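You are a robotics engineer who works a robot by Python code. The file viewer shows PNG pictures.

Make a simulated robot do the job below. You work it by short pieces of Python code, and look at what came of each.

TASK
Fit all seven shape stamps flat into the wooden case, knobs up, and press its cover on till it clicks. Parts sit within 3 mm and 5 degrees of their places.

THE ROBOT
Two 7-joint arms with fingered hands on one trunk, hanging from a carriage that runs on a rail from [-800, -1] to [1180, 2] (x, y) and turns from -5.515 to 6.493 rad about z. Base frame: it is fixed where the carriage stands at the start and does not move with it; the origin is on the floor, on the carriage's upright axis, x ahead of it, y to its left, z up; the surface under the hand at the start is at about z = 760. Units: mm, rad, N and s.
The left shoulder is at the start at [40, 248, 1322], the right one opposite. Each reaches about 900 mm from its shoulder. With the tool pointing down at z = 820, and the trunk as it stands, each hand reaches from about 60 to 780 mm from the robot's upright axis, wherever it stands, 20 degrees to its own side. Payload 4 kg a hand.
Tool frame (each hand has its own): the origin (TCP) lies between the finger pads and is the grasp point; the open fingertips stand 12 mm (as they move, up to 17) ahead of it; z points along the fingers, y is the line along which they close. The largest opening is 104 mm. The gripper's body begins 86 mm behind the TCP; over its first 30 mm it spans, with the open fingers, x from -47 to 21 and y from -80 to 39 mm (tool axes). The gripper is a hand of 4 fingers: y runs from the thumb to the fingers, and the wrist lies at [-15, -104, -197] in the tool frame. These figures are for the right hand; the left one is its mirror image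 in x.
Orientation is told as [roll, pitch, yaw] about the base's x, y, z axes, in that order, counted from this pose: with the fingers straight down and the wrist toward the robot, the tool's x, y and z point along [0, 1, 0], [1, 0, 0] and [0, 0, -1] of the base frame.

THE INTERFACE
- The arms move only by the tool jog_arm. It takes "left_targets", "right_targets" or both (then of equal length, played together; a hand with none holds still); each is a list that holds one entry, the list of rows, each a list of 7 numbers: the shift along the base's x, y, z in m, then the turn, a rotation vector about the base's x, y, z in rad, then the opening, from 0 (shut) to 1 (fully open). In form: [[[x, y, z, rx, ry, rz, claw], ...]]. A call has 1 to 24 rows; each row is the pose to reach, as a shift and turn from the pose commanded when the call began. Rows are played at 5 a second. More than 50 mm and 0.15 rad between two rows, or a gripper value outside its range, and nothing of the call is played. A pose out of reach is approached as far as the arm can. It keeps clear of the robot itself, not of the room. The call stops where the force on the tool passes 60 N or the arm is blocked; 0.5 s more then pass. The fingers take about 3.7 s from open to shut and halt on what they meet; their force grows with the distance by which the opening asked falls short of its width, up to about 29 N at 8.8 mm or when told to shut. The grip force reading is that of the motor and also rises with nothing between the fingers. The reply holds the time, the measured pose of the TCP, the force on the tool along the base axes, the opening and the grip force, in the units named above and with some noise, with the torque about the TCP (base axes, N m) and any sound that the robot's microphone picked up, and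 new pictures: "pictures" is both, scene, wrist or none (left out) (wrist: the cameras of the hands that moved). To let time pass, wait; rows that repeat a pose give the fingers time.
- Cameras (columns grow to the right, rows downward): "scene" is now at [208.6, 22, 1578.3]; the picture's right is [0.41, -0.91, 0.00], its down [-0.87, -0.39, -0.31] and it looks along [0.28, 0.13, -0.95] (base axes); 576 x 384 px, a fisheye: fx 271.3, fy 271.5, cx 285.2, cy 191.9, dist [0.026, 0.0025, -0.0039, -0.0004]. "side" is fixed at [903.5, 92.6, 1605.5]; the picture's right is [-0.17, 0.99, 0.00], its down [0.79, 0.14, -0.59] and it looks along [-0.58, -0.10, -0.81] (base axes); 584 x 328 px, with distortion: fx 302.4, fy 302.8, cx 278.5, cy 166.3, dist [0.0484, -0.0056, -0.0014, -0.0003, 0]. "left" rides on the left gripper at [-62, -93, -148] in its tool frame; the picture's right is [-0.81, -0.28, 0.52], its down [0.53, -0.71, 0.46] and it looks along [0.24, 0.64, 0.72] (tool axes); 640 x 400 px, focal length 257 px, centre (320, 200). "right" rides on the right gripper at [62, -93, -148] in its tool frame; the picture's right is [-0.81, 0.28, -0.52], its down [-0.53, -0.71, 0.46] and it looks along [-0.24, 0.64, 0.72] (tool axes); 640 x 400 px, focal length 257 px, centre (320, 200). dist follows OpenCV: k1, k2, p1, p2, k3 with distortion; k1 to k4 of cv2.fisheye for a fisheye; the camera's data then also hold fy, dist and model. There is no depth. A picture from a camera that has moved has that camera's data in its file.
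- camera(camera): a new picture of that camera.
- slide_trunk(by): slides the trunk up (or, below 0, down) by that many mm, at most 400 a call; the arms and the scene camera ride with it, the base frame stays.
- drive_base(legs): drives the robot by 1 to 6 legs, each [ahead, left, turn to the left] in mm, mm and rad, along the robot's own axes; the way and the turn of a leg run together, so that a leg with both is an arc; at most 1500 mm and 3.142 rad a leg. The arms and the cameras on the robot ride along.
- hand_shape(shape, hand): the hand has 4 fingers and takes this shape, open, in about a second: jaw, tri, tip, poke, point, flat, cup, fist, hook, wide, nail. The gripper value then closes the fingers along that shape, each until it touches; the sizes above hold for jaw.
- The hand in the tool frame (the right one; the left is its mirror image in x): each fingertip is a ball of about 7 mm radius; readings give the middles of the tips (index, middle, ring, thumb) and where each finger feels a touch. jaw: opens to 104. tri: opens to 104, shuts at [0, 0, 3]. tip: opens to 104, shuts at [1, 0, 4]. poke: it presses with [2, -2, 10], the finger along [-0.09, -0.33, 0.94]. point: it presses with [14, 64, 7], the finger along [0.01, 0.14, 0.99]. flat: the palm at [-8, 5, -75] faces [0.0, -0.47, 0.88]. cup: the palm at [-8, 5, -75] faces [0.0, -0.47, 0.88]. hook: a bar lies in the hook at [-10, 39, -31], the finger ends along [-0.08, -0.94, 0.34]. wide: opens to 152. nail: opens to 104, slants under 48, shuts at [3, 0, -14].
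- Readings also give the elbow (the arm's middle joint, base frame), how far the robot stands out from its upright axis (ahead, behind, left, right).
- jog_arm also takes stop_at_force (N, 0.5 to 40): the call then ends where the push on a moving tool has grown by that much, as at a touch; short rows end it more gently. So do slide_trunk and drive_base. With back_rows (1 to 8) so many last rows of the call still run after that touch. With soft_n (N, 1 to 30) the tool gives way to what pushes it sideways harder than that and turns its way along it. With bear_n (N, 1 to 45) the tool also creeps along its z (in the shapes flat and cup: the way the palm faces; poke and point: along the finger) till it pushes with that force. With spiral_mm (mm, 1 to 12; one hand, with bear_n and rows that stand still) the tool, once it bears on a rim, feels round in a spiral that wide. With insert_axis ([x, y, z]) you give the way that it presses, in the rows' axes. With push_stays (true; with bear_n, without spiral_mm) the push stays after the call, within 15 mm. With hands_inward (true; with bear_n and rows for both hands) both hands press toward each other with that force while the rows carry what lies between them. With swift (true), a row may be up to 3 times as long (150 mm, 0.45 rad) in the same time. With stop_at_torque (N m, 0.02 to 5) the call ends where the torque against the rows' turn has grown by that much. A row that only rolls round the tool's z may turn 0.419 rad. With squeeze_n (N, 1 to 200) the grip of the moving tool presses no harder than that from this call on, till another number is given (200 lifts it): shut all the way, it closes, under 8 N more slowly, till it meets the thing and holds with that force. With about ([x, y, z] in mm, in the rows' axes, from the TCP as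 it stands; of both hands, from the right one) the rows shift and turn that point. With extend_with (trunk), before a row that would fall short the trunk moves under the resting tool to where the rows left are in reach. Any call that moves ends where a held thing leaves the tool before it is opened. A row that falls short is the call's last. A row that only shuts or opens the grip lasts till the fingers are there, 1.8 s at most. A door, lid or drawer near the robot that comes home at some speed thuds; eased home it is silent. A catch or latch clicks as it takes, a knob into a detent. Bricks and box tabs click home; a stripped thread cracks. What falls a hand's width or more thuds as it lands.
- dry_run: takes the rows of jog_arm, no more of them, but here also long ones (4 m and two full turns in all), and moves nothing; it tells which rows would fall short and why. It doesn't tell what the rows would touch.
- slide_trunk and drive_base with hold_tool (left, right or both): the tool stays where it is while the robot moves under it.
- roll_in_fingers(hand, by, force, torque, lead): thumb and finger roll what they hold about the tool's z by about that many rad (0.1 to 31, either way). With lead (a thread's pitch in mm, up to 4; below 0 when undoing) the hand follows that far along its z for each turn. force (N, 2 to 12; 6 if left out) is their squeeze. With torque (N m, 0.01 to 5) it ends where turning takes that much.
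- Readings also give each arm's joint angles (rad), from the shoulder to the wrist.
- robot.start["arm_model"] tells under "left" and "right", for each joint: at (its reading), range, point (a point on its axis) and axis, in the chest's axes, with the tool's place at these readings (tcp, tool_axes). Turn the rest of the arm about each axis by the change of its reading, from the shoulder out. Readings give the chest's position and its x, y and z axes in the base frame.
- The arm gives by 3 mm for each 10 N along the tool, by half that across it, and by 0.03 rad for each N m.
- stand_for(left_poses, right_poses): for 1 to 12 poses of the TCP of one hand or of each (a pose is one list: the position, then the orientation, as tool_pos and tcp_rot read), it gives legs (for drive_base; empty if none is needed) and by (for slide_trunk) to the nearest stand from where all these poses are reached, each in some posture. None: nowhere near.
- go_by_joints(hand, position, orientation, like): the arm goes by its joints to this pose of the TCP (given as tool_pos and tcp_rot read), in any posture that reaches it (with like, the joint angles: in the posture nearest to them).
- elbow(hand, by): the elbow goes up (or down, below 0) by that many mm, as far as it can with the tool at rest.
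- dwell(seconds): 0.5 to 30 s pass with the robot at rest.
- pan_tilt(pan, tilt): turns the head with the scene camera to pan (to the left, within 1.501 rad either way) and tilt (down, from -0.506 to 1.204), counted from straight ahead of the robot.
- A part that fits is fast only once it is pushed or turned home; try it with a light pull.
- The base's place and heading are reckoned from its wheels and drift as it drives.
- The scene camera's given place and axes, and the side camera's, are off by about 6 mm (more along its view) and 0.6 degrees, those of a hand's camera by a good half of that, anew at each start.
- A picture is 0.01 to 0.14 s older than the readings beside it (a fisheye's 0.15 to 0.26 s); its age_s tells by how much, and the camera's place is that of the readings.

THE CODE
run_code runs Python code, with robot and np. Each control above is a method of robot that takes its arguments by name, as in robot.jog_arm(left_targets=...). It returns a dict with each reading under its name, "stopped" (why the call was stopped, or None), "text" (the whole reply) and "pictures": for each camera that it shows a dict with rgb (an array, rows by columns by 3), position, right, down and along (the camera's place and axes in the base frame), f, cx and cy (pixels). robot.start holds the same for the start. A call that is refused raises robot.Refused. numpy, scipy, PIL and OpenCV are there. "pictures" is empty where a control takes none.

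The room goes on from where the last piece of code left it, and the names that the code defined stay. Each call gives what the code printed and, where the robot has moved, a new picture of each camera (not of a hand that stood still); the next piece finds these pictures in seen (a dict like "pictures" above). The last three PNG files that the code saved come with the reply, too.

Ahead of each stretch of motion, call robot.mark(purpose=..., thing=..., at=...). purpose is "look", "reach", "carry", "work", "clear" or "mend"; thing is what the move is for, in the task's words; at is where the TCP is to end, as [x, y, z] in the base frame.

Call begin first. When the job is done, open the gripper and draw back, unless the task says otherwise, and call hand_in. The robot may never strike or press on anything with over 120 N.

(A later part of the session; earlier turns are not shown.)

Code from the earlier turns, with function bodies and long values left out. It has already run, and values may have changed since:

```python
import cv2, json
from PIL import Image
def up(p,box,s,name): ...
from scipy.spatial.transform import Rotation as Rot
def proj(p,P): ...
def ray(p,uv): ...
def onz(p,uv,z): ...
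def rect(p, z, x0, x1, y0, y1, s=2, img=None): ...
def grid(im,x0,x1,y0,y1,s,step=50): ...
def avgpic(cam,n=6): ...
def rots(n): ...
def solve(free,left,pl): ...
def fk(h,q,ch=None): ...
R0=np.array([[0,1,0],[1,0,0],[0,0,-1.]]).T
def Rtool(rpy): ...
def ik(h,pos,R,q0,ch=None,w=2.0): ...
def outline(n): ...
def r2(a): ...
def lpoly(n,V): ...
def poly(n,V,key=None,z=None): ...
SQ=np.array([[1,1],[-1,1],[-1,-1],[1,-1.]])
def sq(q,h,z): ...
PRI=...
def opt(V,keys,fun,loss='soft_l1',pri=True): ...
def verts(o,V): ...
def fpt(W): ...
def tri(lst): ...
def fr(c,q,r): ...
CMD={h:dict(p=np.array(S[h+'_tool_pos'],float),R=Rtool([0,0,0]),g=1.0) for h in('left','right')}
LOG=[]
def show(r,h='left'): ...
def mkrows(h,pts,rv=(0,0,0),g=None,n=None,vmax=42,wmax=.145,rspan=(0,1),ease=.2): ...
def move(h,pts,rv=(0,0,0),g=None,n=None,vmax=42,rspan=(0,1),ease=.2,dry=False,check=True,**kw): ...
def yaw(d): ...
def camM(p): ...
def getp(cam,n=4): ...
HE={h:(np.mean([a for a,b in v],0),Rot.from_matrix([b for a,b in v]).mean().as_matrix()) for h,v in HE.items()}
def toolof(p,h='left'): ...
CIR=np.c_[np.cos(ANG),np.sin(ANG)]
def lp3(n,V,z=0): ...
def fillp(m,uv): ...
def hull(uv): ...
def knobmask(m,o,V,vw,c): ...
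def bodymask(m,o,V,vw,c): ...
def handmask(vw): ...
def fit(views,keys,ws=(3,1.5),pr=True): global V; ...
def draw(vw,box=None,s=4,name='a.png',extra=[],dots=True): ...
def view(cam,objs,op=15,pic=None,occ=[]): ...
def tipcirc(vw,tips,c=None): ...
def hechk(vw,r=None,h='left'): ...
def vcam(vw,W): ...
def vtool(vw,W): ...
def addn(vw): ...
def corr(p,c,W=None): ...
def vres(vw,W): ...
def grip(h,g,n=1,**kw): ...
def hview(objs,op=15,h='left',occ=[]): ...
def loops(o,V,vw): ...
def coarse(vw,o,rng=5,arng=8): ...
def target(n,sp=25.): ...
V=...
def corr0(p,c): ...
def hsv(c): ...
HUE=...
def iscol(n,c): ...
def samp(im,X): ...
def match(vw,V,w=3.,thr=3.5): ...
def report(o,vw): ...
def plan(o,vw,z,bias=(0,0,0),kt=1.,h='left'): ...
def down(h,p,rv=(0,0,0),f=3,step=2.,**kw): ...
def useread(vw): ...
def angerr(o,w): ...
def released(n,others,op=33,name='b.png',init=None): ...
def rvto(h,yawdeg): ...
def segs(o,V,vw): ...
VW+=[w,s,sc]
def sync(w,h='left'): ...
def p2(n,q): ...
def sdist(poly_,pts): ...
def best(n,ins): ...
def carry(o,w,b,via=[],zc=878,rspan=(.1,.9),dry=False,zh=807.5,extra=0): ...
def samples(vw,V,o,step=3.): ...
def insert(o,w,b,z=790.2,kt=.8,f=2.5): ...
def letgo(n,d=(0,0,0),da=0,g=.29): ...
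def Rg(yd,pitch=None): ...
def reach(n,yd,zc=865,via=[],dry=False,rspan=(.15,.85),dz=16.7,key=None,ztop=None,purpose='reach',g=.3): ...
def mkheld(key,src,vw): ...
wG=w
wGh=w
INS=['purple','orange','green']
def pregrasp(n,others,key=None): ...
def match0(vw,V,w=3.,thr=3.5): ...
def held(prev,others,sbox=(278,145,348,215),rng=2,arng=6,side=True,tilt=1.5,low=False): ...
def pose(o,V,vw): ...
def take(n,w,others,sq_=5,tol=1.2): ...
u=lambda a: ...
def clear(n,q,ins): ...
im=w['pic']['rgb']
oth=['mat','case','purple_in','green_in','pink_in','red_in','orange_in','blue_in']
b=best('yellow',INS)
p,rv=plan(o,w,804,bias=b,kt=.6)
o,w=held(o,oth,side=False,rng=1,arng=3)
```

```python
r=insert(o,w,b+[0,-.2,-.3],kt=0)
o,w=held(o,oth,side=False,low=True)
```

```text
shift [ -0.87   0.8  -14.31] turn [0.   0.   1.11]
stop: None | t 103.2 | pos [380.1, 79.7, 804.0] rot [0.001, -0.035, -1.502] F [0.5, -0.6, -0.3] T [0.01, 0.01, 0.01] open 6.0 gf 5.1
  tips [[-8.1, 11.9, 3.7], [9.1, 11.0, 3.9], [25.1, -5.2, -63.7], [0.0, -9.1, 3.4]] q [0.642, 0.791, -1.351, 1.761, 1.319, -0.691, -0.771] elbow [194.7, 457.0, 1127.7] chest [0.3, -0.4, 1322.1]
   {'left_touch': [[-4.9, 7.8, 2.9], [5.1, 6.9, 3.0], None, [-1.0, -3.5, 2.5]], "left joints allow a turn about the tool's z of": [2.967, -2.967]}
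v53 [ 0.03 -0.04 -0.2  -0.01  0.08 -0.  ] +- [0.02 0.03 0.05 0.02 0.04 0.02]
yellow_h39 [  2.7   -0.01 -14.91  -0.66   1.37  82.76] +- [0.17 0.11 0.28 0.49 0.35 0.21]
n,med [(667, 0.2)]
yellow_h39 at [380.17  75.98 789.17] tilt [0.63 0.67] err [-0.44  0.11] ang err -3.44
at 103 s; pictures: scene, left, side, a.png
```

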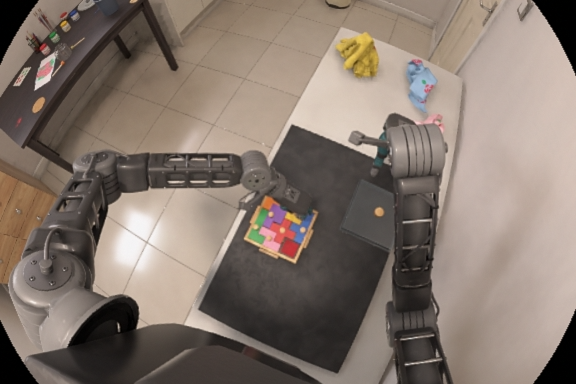

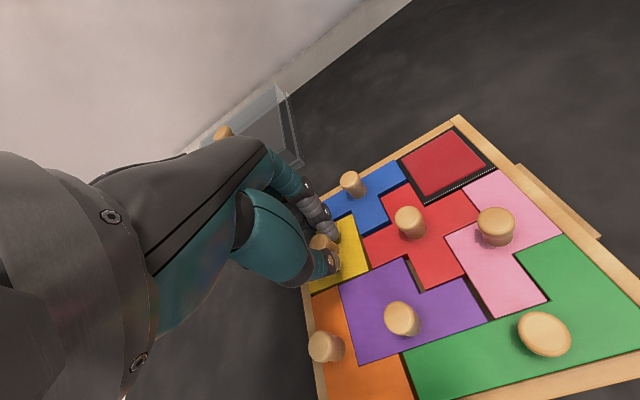

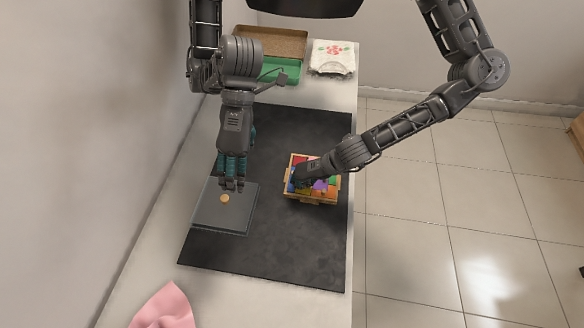

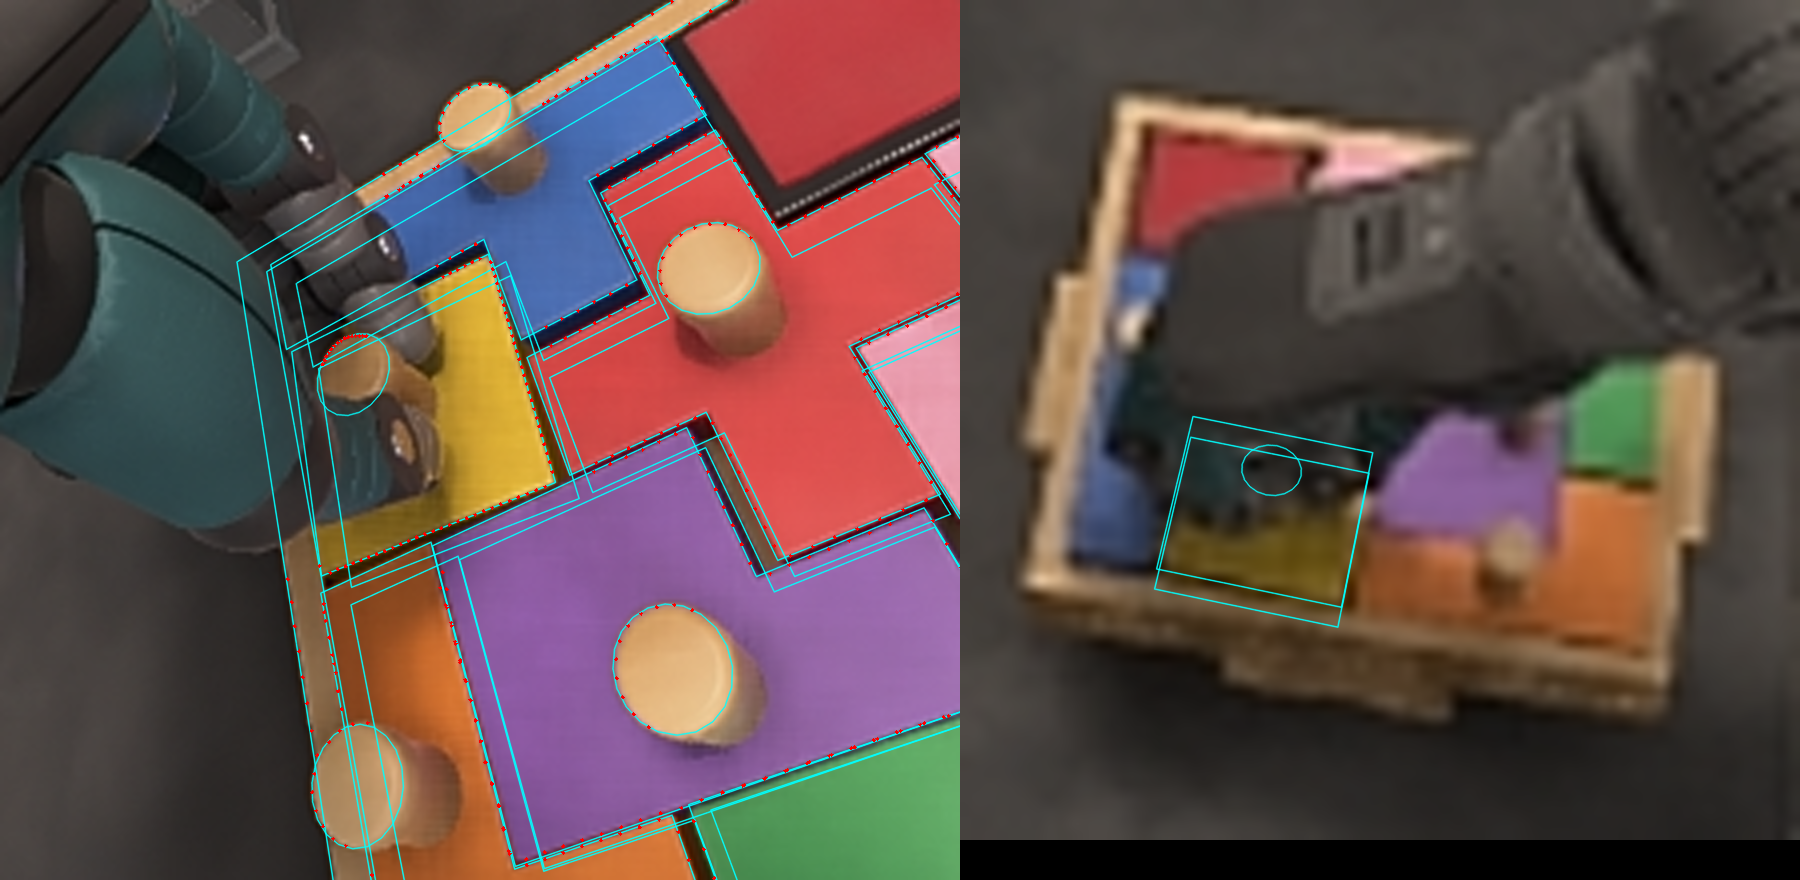

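```python
r=letgo('yellow',(.2,-1.0,.8),2.3,g=.23)
w=released('yellow',oth,name='a.png',init=target('yellow')); sync(w); INS.append('yellow')
fit([w],[w['nk']]+[n+'_in' for n in INS],(1.5,1.5),pr=False)
for n in INS: report(n+'_in',w)
```

```text
stop: None | t 104.6 | pos [380.9, 77.9, 804.9] rot [0.001, -0.035, -1.469] F [0.5, -0.1, 0.8] T [0.01, -0.01, 0.01] open 23.0 gf 0.1
  tips [[-9.2, 19.2, 4.1], [8.6, 19.3, 3.5], [24.9, -7.2, -56.1], [0.7, -19.8, 2.6]] q [0.635, 0.794, -1.347, 1.773, 1.281, -0.677, -0.712] elbow [190.1, 458.7, 1125.1] chest [0.3, -0.4, 1322.1]
   {'left_mean force': [-0.28, -0.11, 0.14], 'right_mean force': [0.18, 0.13, -0.06], "left joints allow a turn about the tool's z of": [2.967, -2.967]}
coarse yellow_in (np.float64(8.578352565289636), array([-0.5, -0.5,  0. ]), np.float64(-3.0))
v54 [ 0.22  0.37 -0.3   0.02  0.09  0.03] +- [0.02 0.03 0.06 0.02 0.04 0.02]
yellow_in [380.33  75.24  -3.28] +- [0.07 0.12 0.26]
n,med [(592, 0.19), (9, 0.16)]
yellow_in at [380.33  75.24 789.78] tilt [0. 0.] err [-0.29 -0.63] ang err -3.37
purple_in at [344.94 139.9  789.78] tilt [0. 0.] err [1.92 1.59] ang err -0.22
orange_in at [394.04 139.53 789.78] tilt [0. 0.] err [1.01 1.15] ang err 0.15
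green_in at [292.3  163.93 789.78] tilt [0. 0.] err [-0.69  0.69] ang err -0.22
pink_in at [279.96 114.74 789.78] tilt [0. 0.] err [-0.6   1.52] ang err -0.10
red_in at [316.88  90.06 789.78] tilt [0. 0.] err [-1.21  1.79] ang err 0.14
blue_in at [342.03  37.11 789.78] tilt [0. 0.] err [-1.14 -1.2 ] ang err 0.09
yellow_in at [380.22  75.26 789.78] tilt [0. 0.] err [-0.39 -0.61] ang err -3.27
at 105 s; pictures: scene, left, side, a.png
```

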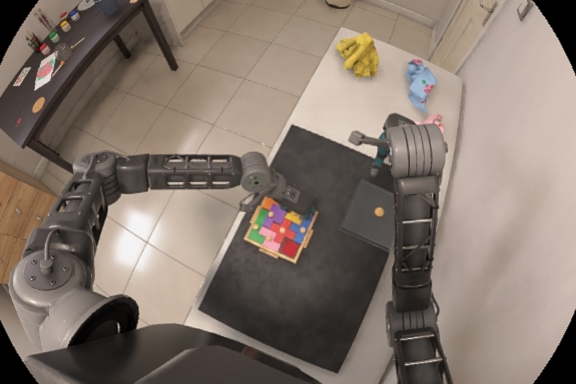

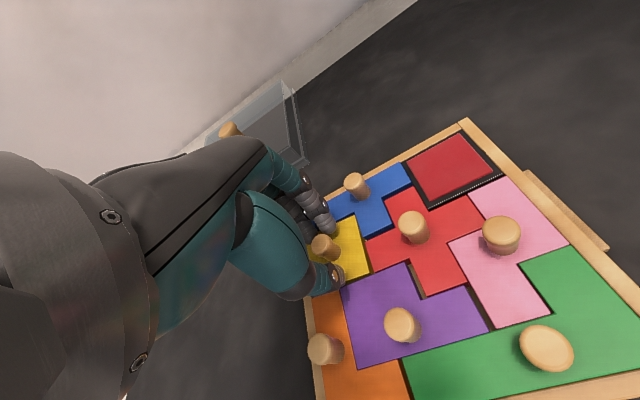

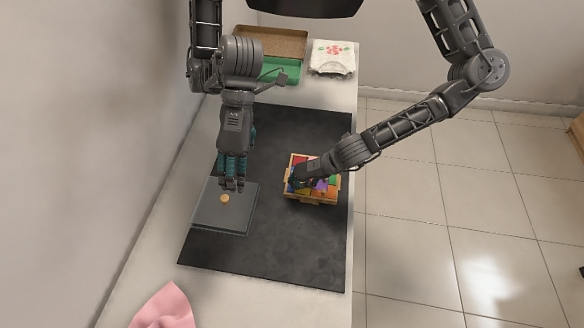

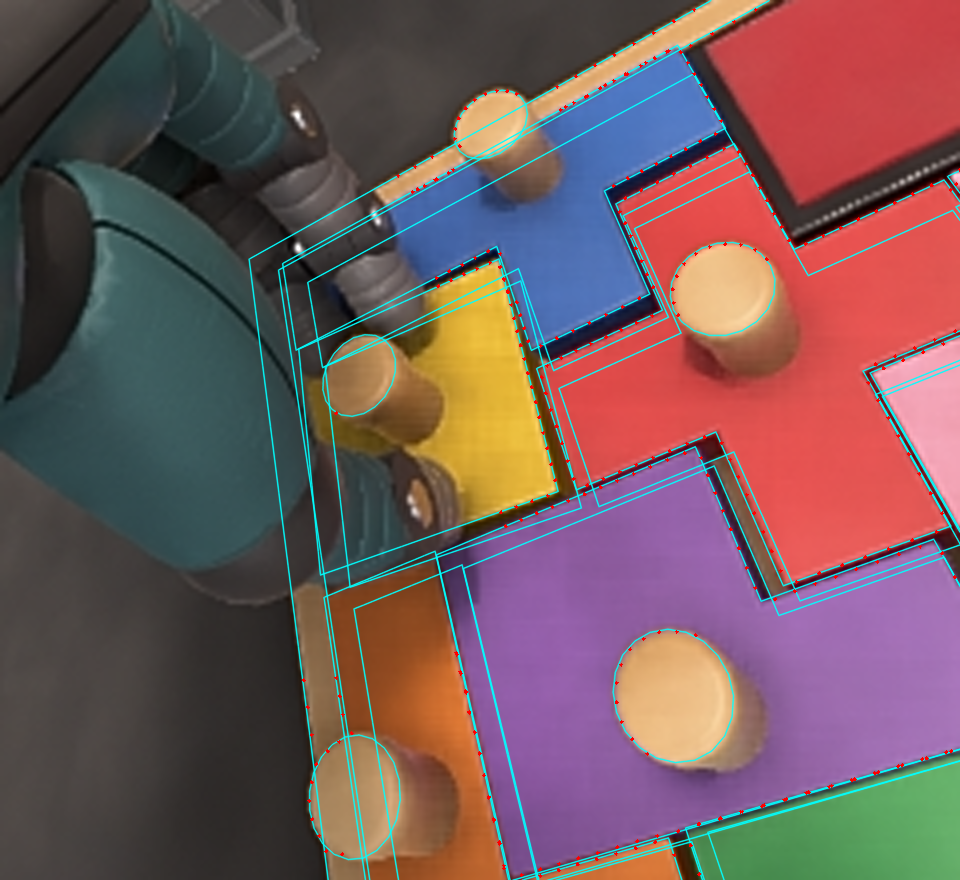

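```python
KC=np.array([1.,.3,-3.])
r=reach('purple',-84,zc=846,key='purple_in',ztop=V['zi'][0],purpose='mend',g=.25,dz=17)
oth=['mat','case','green_in','pink_in','red_in','orange_in','blue_in']
w=pregrasp('purple',oth,'purple_in')
t,R=pose('purple_h0',V,w); tp,Rt=vtool(w,V); d=(t-(tp+Rt@R0.T@KC))[:2]; print(d)
```

```text
stop: None | t 106.2 | pos [344.4, 140.7, 808.3] rot [0.009, -0.052, -1.46] F [1.2, 0.5, -0.6] T [-0.01, 0.0, 0.03] open 24.8 gf 0.1
  tips [[-8.4, 20.3, 3.2], [8.6, 19.5, 4.5], [24.9, -7.2, -56.1], [0.5, -21.6, 1.9]] q [0.552, 1.002, -1.325, 1.899, 1.375, -0.595, -0.841] elbow [151.8, 506.7, 1155.9] chest [0.3, -0.4, 1322.1]
   {"left joints allow a turn about the tool's z of": [3.491, -3.142]}
v55 [-0.08  0.02 -0.98 -0.03  0.01 -0.03] +- [0.04 0.04 0.08 0.02 0.04 0.02]
purple_in_g [344.88 139.74 179.89] +- [0.09 0.12 0.25]
n,med [(481, 0.2)]
was [344.94 139.9  179.86] in hand [ -0.6    0.23 -17.18  -0.47   3.02 -96.49]
[-0.05  0.85]
at 106 s; pictures: scene, left, side, b.png
```

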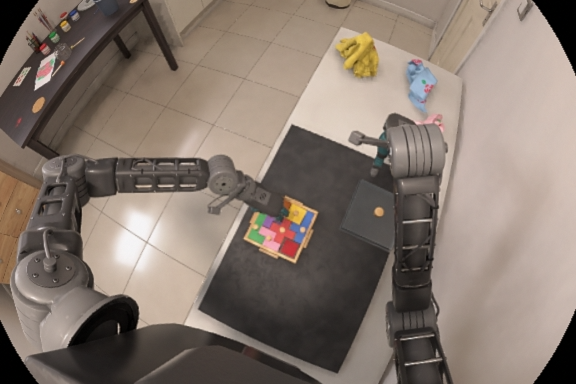

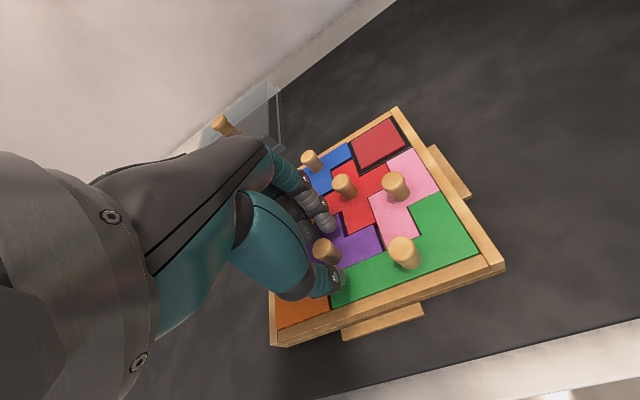

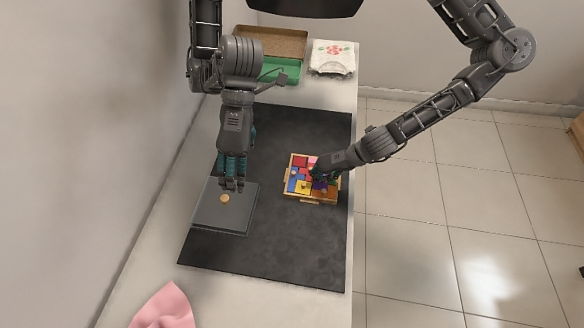

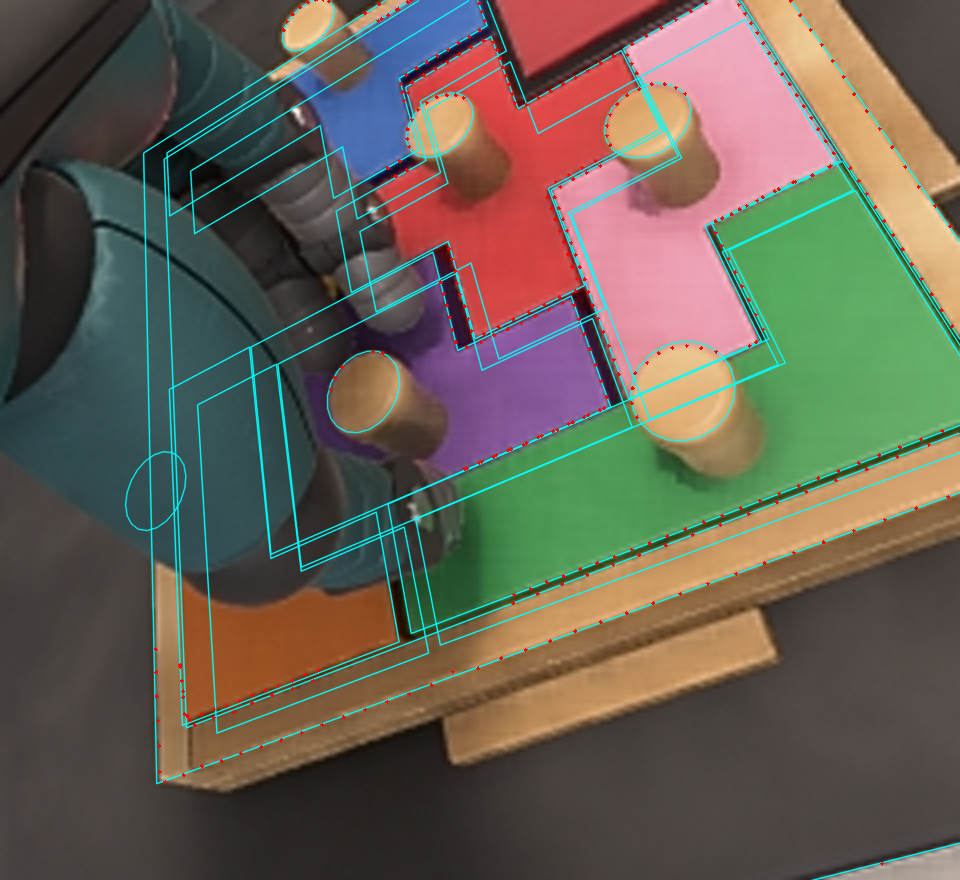

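```python
r=grip('left',0.0,n=2,squeeze_n=4)
r=letgo('purple',(-2.2,-.7,-.4),0,g=.24)
w=released('purple',oth,name='a.png',init=target('purple')+[.3,.8,0]); sync(w)
fit([w],[w['nk']]+[n+'_in' for n in INS if n not in('yellow',)],(1.5,1.5),pr=False)
for n in INS: report(n+'_in',w)
def enh(p,box,s,g=.6):
    a=p['rgb'][box[1]:box[3],box[0]:box[2]].astype(float); a=np.clip((a-35)/(150-35),0,1)**.8*255
    return cv2.resize(a.astype(np.uint8),None,fx=s,fy=s,interpolation=cv2.INTER_CUBIC)
Image.fromarray(enh(wGh['pic'],(290,0,470,100),8)).save('b.png'); Image.fromarray(enh(wG['pic'],(480,70,640,400),4)).save('c.png')
```

```text
stop: None | t 107.6 | pos [344.3, 140.6, 808.5] rot [0.011, -0.05, -1.458] F [-0.3, -0.4, -0.4] T [0.0, 0.01, -0.02] open 5.0 gf 4.0
  tips [[-7.6, 10.7, 3.1], [8.1, 11.4, 4.3], [24.7, -7.8, -60.6], [0.4, -11.0, 2.5]] q [0.552, 1.002, -1.325, 1.901, 1.372, -0.595, -0.84] elbow [151.8, 506.7, 1155.9] chest [0.3, -0.4, 1322.1]
   {'left_mean force': [0.04, 0.05, 0.23], 'left_touch': [[-5.1, 6.2, 2.9], [3.9, 7.1, 3.8], None, [0.2, -4.8, 2.4]], 'right_mean force': [-0.11, -0.09, 0.16], "left joints allow a turn about the tool's z of": [3.491, -3.142]}
stop: None | t 109.2 | pos [342.5, 139.2, 806.7] rot [0.01, -0.053, -1.459] F [-0.1, 0.7, -0.2] T [-0.01, 0.0, 0.0] open 23.1 gf 0.0
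  tips [[-8.5, 20.3, 3.9], [8.1, 20.1, 4.3], [24.4, -6.0, -56.4], [0.3, -21.4, 3.1]] q [0.546, 1.004, -1.326, 1.902, 1.368, -0.592, -0.836] elbow [149.7, 504.5, 1155.2] chest [0.3, -0.4, 1322.1]
   {'left_mean force': [-0.17, -0.05, 0.0], 'right_mean force': [-0.04, 0.09, -0.27], "left joints allow a turn about the tool's z of": [3.491, -3.142]}
coarse purple_in (np.float64(6.740864709458153), array([-2., -1.,  0.]), np.float64(-2.0))
v56 [-0.03  0.24 -0.76 -0.05 -0.01 -0.09] +- [0.03 0.04 0.07 0.02 0.04 0.02]
purple_in [342.55 138.35 178.57] +- [0.11 0.13 0.3 ]
n,med [(474, 0.18), (7, 0.33)]
purple_in at [342.55 138.35 789.78] tilt [0. 0.] err [-0.47  0.03] ang err -1.52
purple_in at [342.64 138.27 789.78] tilt [0. 0.] err [-0.38 -0.04] ang err -1.39
orange_in at [394.13 138.99 789.78] tilt [0. 0.] err [1.11 0.6 ] ang err 0.07
green_in at [291.85 163.84 789.78] tilt [0. 0.] err [-1.14  0.6 ] ang err 0.12
pink_in at [280.12 114.69 789.78] tilt [0. 0.] err [-0.44  1.47] ang err 0.04
red_in at [317.12  88.36 789.78] tilt [0. 0.] err [-0.97  0.08] ang err -0.02
blue_in at [342.14  36.71 789.78] tilt [0. 0.] err [-1.03 -1.61] ang err -0.60
yellow_in at [380.22  75.26 789.78] tilt [0. 0.] err [-0.39 -0.61] ang err -3.27
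at 109 s; pictures: scene, side, a.png, b.png, c.png
```

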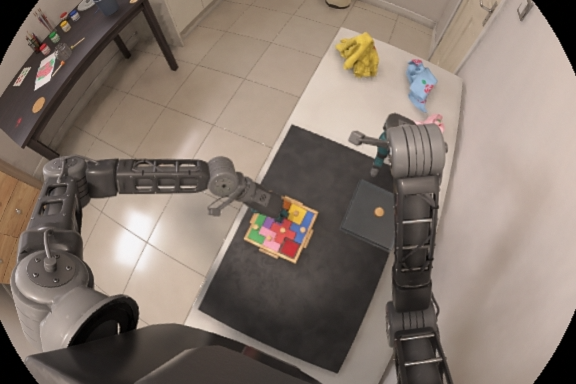

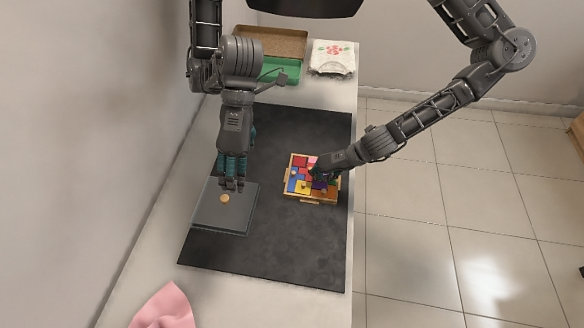

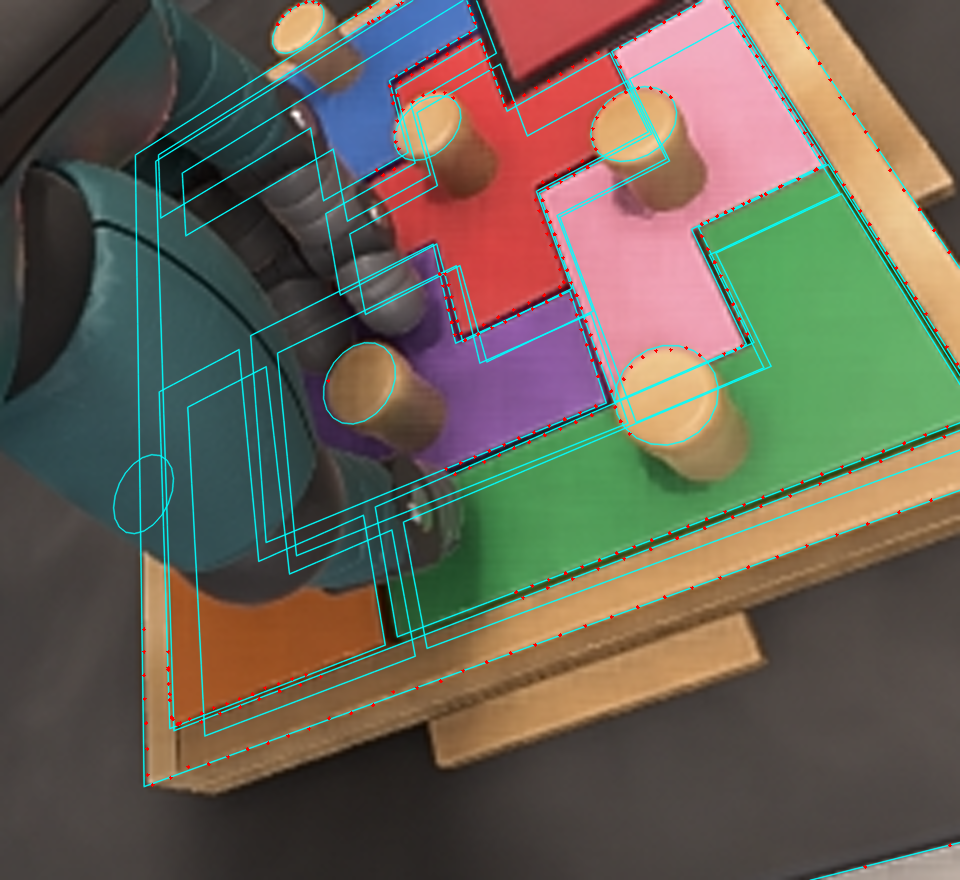

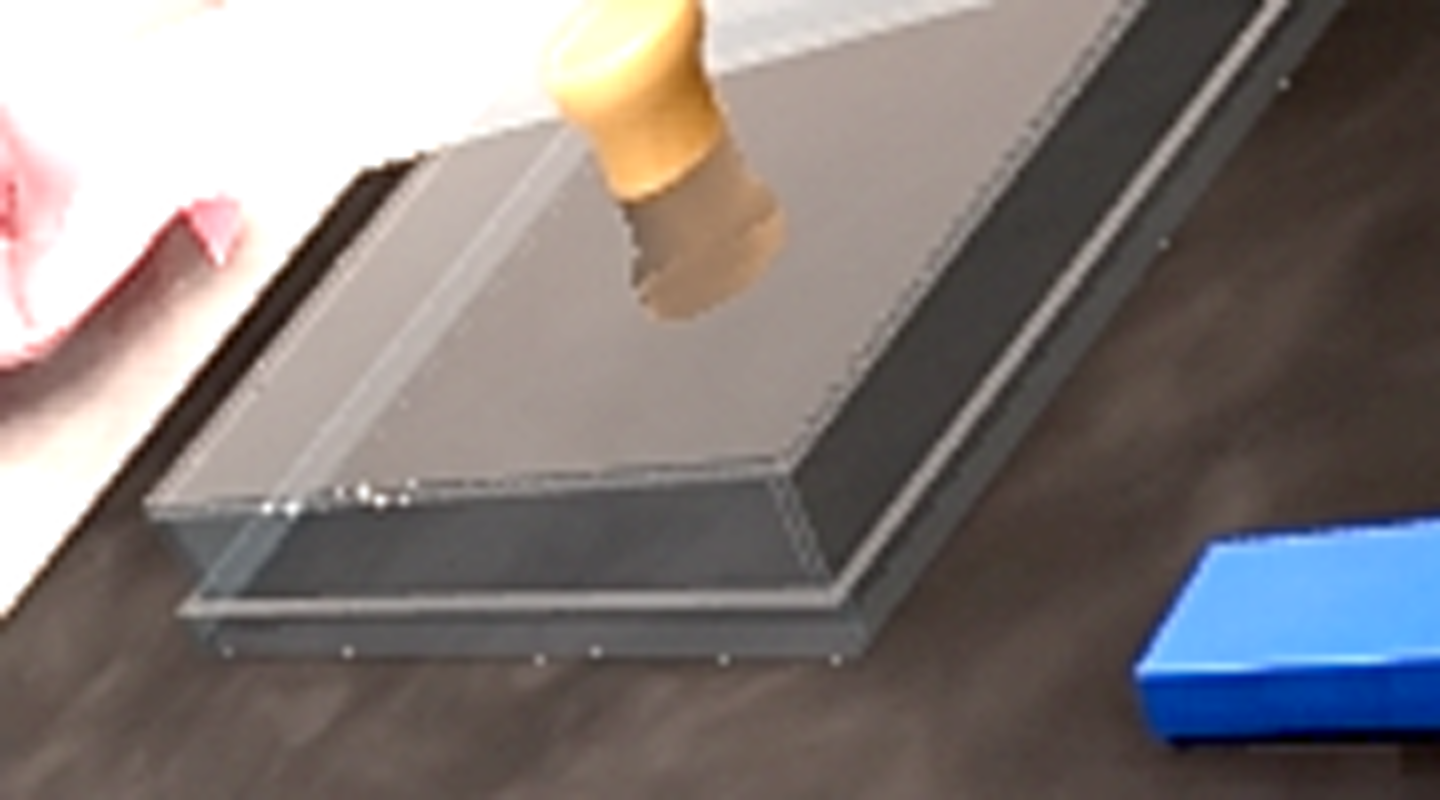

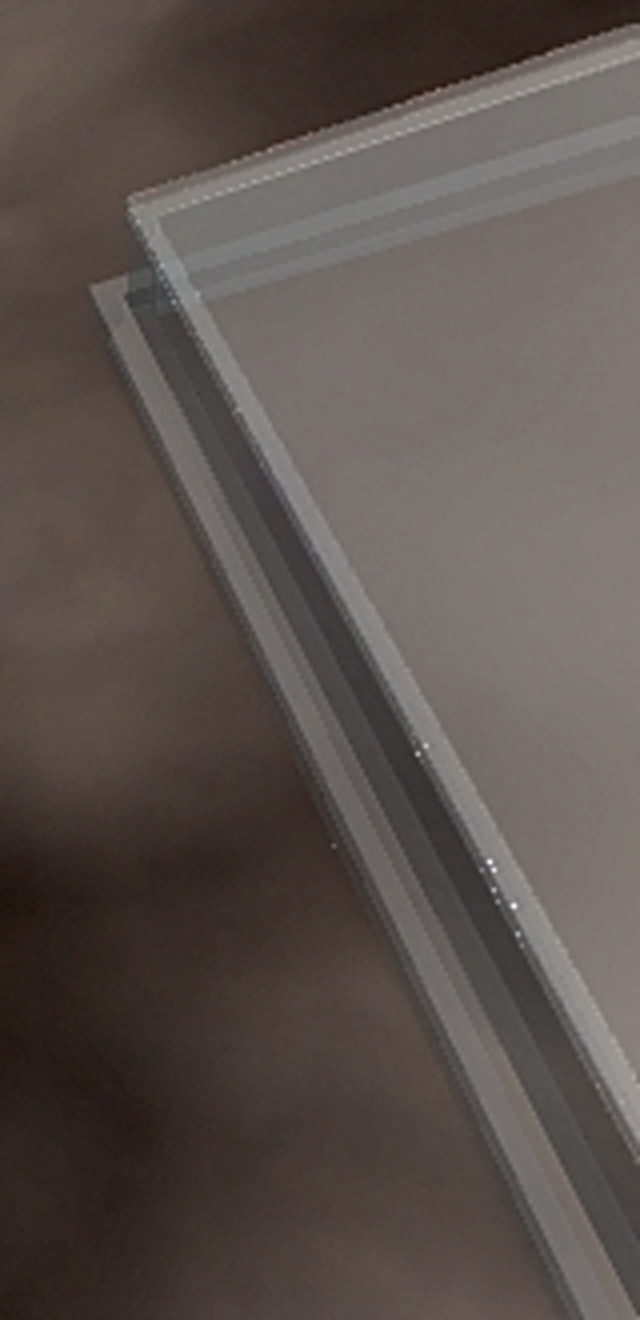

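```python
wLast=w
V.update(cover=np.array([481,-149,0.]),zc=np.array([801.]),cdim=np.array([83.5,88.5,25,34.]),ckn=np.array([14.,21.]))
pose1=pose
def pose(o,V,vw):
    t,R=pose1(o,V,vw)
    if o in('cover','cover_g'): t[2]=V['zc'][0]
    return t,R
loops1=loops
def loops(o,V,vw):
    if not o.startswith('cover'): return loops1(o,V,vw)
    t,R=pose(o,V,vw); a,b_,d1,d2=V['cdim']
    return [np.c_[SQ*h,np.full(4,z)]@R.T+t for h,z in((a,0),(b_,-d1),(b_,-d2))]+[np.c_[CIR*V['ckn'][0],np.full(20,V['ckn'][1])]@R.T+t]
samples1=samples
def samples(vw,V,o,step=3.):
    if not o.startswith('cover'): return samples1(vw,V,o,step)
    c=corr(vw['pic'],V['c_'+vw['cam']],V); H,W_=vw['pic']['rgb'].shape[:2]; A,Bb=segs(o,V,vw); m=cv2.dilate(handmask(vw),np.ones((7,7),np.uint8))
    for q in vw.get('mask',[]): fillp(m,np.array(q,float))
    k=30 if vw['cam'] in HE else 15
    I=np.r_[np.repeat(np.arange(12),k),np.arange(12,32)]; F=np.r_[np.tile(np.linspace(.03,.97,k),12),[.5]*20][:,None]
    P=A[I]*(1-F)+Bb[I]*F; uv=proj(c,P); t=proj(c,P+(Bb[I]-A[I])*.002)-uv; t/=np.linalg.norm(t,axis=1,keepdims=True); nn=np.c_[-t[:,1],t[:,0]]
    ok=((P-c['position'])@c['along']>40)&(uv[:,0]>4)&(uv[:,0]<W_-5)&(uv[:,1]>4)&(uv[:,1]<H-5); ui=np.clip(np.round(uv).astype(int),0,[W_-1,H-1]); ok&=m[ui[:,1],ui[:,0]]==0
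    side=((proj(c,P-[0,0,9])-uv)*nn).sum(1)
    ok&=np.where(I<4,True,np.where(I<8,side>.5,np.where(I<12,side>2.5,side<.2)))
    return I[ok],F[ok],uv[ok],nn[ok],t[ok]
U=lambda a,s,o:(np.array(a,float)+.5)/s-.5+o
cp=[(wGh,[0,1,4,5,9,8],U([(143,503),(790,468),(178,612),(843,605),(866,660),(207,655)],8,(290,0))),(wG,[0,4],U([(128,200),(90,286)],4,(480,70))),
(VW[2],[0,4,8],U([(986,170),(938,232),(935,256)],5,(400,20))),(VW[3],[0,4],U([(565,101),(535,98)],6,(150,270))),(VW[1],[0,3,1,8],U([(432,808),(152,762),(492,568),(438,833)],5,(160,70)))]
V,sd=opt(V,['cover','zc','cdim'],lambda W:np.concatenate([(proj(corr(v['pic'],W['c_'+v['cam']],W),np.concatenate(loops('cover',W,v))[j])-uv).ravel()/.5 for v,j,uv in cp]))
print(V['cover'],V['zc'],V['cdim'])
CV=[dict(v,objs=['cover'],occ=[]) for v in (wGh,wG,VW[2],VW[3],VW[1],VW[0],wLast)]
CV[4]['mask']=[[(214,150),(250,150),(248,196),(214,192)]]; CV[5]['mask']=[[(391,150),(450,150),(450,280),(390,280)]]
fit(CV,['cover','zc','cdim','ckn'],(2,1.5,1.2))
a=draw(CV[0],(290,0,470,100),5,None); b_=draw(CV[3],(160,280,340,400),5,None); c_=draw(CV[1],(480,70,640,400),3,None); c_=np.pad(c_,((0,110),(0,0),(0,0)))
Image.fromarray(np.hstack([np.vstack([a,b_]),c_])).save('a.png')
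```

```text
[ 479.01 -149.82   -0.85] [801.12] [83.8  88.21 21.67 32.31]
cover [ 479.92 -149.38   -0.7 ] +- [0.07 0.07 0.03]
zc [801.97] +- [0.09]
cdim [83.51 87.82 22.68 32.63] +- [0.05 0.08 0.13 0.13]
ckn [13.54 21.22] +- [0.21 0.44]
n,med [(166, 0.13), (63, 0.17), (37, 0.09), (83, 0.29), (91, 0.19), (63, 0.14), (117, 0.17)]
at 109 s; pictures: a.png
```

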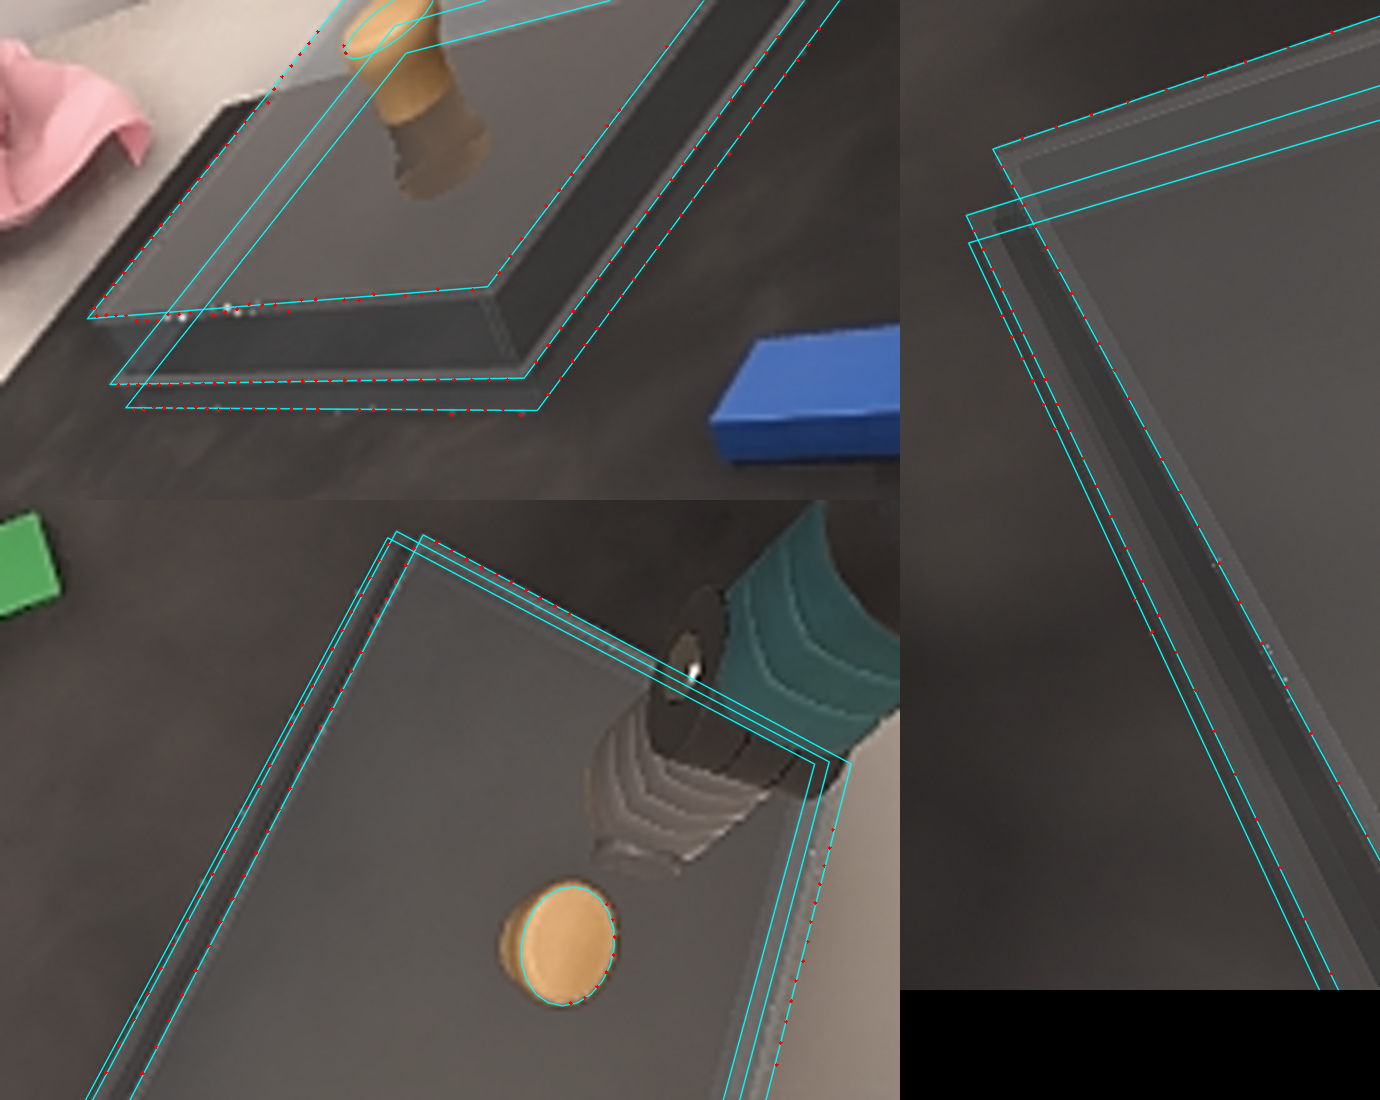

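```python
def body(h,q):
    p,R,J=fk(h,q); sg=1 if h=='right' else -1; T=lambda x,y,z:p+R@np.array([sg*x,y,z]); out=[]
    for a,b_,rad in [(J[1],J[3],60),(J[3],J[5],45),(J[5],J[6],48),(J[6],T(-12,-20,-100),42),(T(-12,-20,-100),T(-12,35,-65),36),(T(5,55,-60),T(5,58,3),10),(T(-28,55,-60),T(-28,58,3),10),(T(0,-45,-70),T(0,-59,2),12),(T(62,-93,-148),T(66,-103,-160),22)]:
        out+= [np.r_[x,rad] for x in np.linspace(a,b_,10)]
    return np.array(out)
BR=body('right',LOG[-1]['right_joint angles']); q0=np.array(LOG[-1]['left_joint angles'])
for yd in (10,0,-10,-20,-30,-45,-84):
    res=[]
    for pos in [(410,-5,872),(450,-90,866),(480,-149,852),(480,-149,817)]:
        q,e=ik('left',np.array(pos),Rg(yd)@R0,q0); BL=body('left',q)
        d=np.linalg.norm(BL[:,None,:3]-BR[None,:,:3],axis=2)-BL[:,None,3]-BR[None,:,3]; res.append((round(d.min()),round(e,1)))
    print(yd,res,q)
for yd in (-10,-25):
    c=CMD['left']['p']; move('left',[(c[0],c[1],845),(c[0],c[1],868),(480,-149,868),(480,-149,842),(480,-149,817.5)],Rot.from_matrix(Rg(yd)@R0@CMD['left']['R'].T).as_rotvec(),g=.46,rspan=(.1,.75),dry=True)
```

```text
10 [(71, np.float64(0.1)), (23, np.float64(0.1)), (23, np.float64(0.1)), (48, np.float64(0.1))] [ 0.62 -0.16 -1.32  1.13 -0.14 -1.38  1.5 ]
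0 [(83, np.float64(0.1)), (37, np.float64(0.1)), (27, np.float64(0.1)), (55, np.float64(0.1))] [ 0.57 -0.11 -1.26  1.21 -0.17 -1.28  1.31]
-10 [(87, np.float64(0.1)), (47, np.float64(0.1)), (37, np.float64(0.1)), (65, np.float64(0.1))] [ 0.52 -0.07 -1.2   1.27 -0.15 -1.17  1.1 ]
-20 [(87, np.float64(0.1)), (41, np.float64(0.1)), (38, np.float64(0.1)), (55, np.float64(0.1))] [ 0.48 -0.03 -1.13  1.31 -0.09 -1.06  0.87]
-30 [(87, np.float64(0.1)), (36, np.float64(0.1)), (24, np.float64(0.1)), (41, np.float64(0.1))] [ 0.47 -0.01 -1.09  1.33  0.02 -0.97  0.64]
-45 [(85, np.float64(0.1)), (27, np.float64(0.1)), (2, np.float64(0.1)), (22, np.float64(0.1))] [ 0.53  0.04 -1.11  1.32  0.28 -0.86  0.32]
-84 [(77, np.float64(0.0)), (8, np.float64(0.0)), (-26, np.float64(0.0)), (2, np.float64(0.0))] [ 0.84  0.08 -1.37  1.09  1.28 -0.74 -0.67]
16 every row is in reach
left fingertips at the last pose, as now bent (base frame): [[498.0, -161.0, 815.0], [501.0, -144.0, 815.0], [474.0, -122.0, 874.0], [459.0, -145.0, 814.0]]
13 every row is in reach
left fingertips at the last pose, as now bent (base frame): [[494.0, -165.0, 815.0], [501.0, -150.0, 815.0], [481.0, -122.0, 874.0], [460.0, -140.0, 814.0]]
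at 109 s; pictures: scene, side
```

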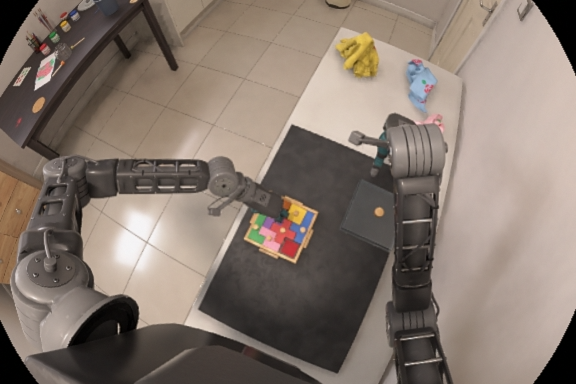

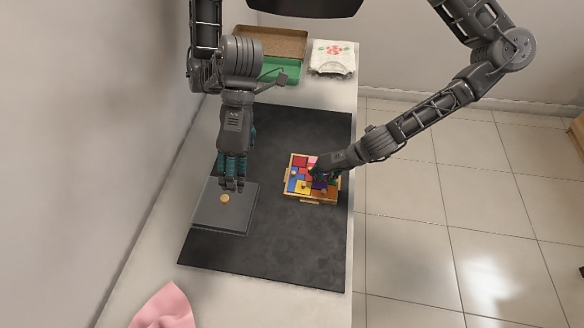

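```python
yd=-13; c=CMD['left']['p']; p=np.r_[V['cover'][:2]-(Rg(yd)@np.array([.5,.3,-3]))[:2],V['zc'][0]+16.5]
rv=Rot.from_matrix(Rg(yd)@R0@CMD['left']['R'].T).as_rotvec()
rows=mkrows('left',[(c[0],c[1],838),(c[0],c[1],862),(p[0],p[1],862),(p[0],p[1],838),p],rv,g=.46,vmax=34,rspan=(.1,.7),ease=.28)
for x in rows:
    if x[2]<.028 and np.hypot(x[0],x[1])<.02: x[6]=CMD['left']['g']
print(len(rows),robot.dry_run(left_targets=[rows])['text'][:40])
robot.mark(purpose='reach',thing='cover',at=[round(float(x),1) for x in p])
r=robot.jog_arm(left_targets=[rows]); LOG.append(r); show(r); CMD['left']['g']=.46; print(r['right_tool_pos'],r['right_wrist_force'])
V['cover_g']=V['cover'].copy(); PRI['cover_g']=(V['cover'].copy(),np.array([.7,.7,.3]))
w=hview(['cover_g'],46); w['mask']=[[(300,265),(362,265),(362,325),(300,325)]]
fit([w],[w['nk'],'cover_g'],(3,1.5)); mkheld('cover_h0','cover_g',w); print(V['cover_h0'])
draw(w,(180,90,640,400),3,'a.png',tipcirc(w,r['left_fingertips']))
```

```text
17 every row is in reach
left fingertips at
stop: None | t 113.1 | pos [477.7, -149.1, 819.2] rot [0.001, -0.056, -0.231] F [-0.7, -0.9, 0.1] T [0.02, 0.02, 0.0] open 44.2 gf 0.0
  tips [[-8.8, 30.6, 4.3], [8.0, 30.8, 3.6], [24.4, -6.0, -56.4], [0.1, -32.1, 3.1]] q [0.579, -0.026, -1.278, 1.295, -0.075, -1.147, 1.115] elbow [223.7, 211.0, 1055.6] chest [0.3, -0.4, 1321.5]
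   {"left joints allow a turn about the tool's z of": [1.92, -0.524]}
[527.3, -55.0, 1067.0] [0.2, -0.2, 0.1]
v57 [ 0.13  0.09 -0.3   0.06 -0.01  0.  ] +- [0.41 0.41 0.1  0.07 0.05 0.08]
cover_g [ 479.67 -149.56   -0.71] +- [0.41 0.41 0.08]
n,med [(110, 0.13)]
[  0.91   0.3  -16.82  -0.12   3.2   12.53]
at 113 s; pictures: scene, left, side, a.png
```

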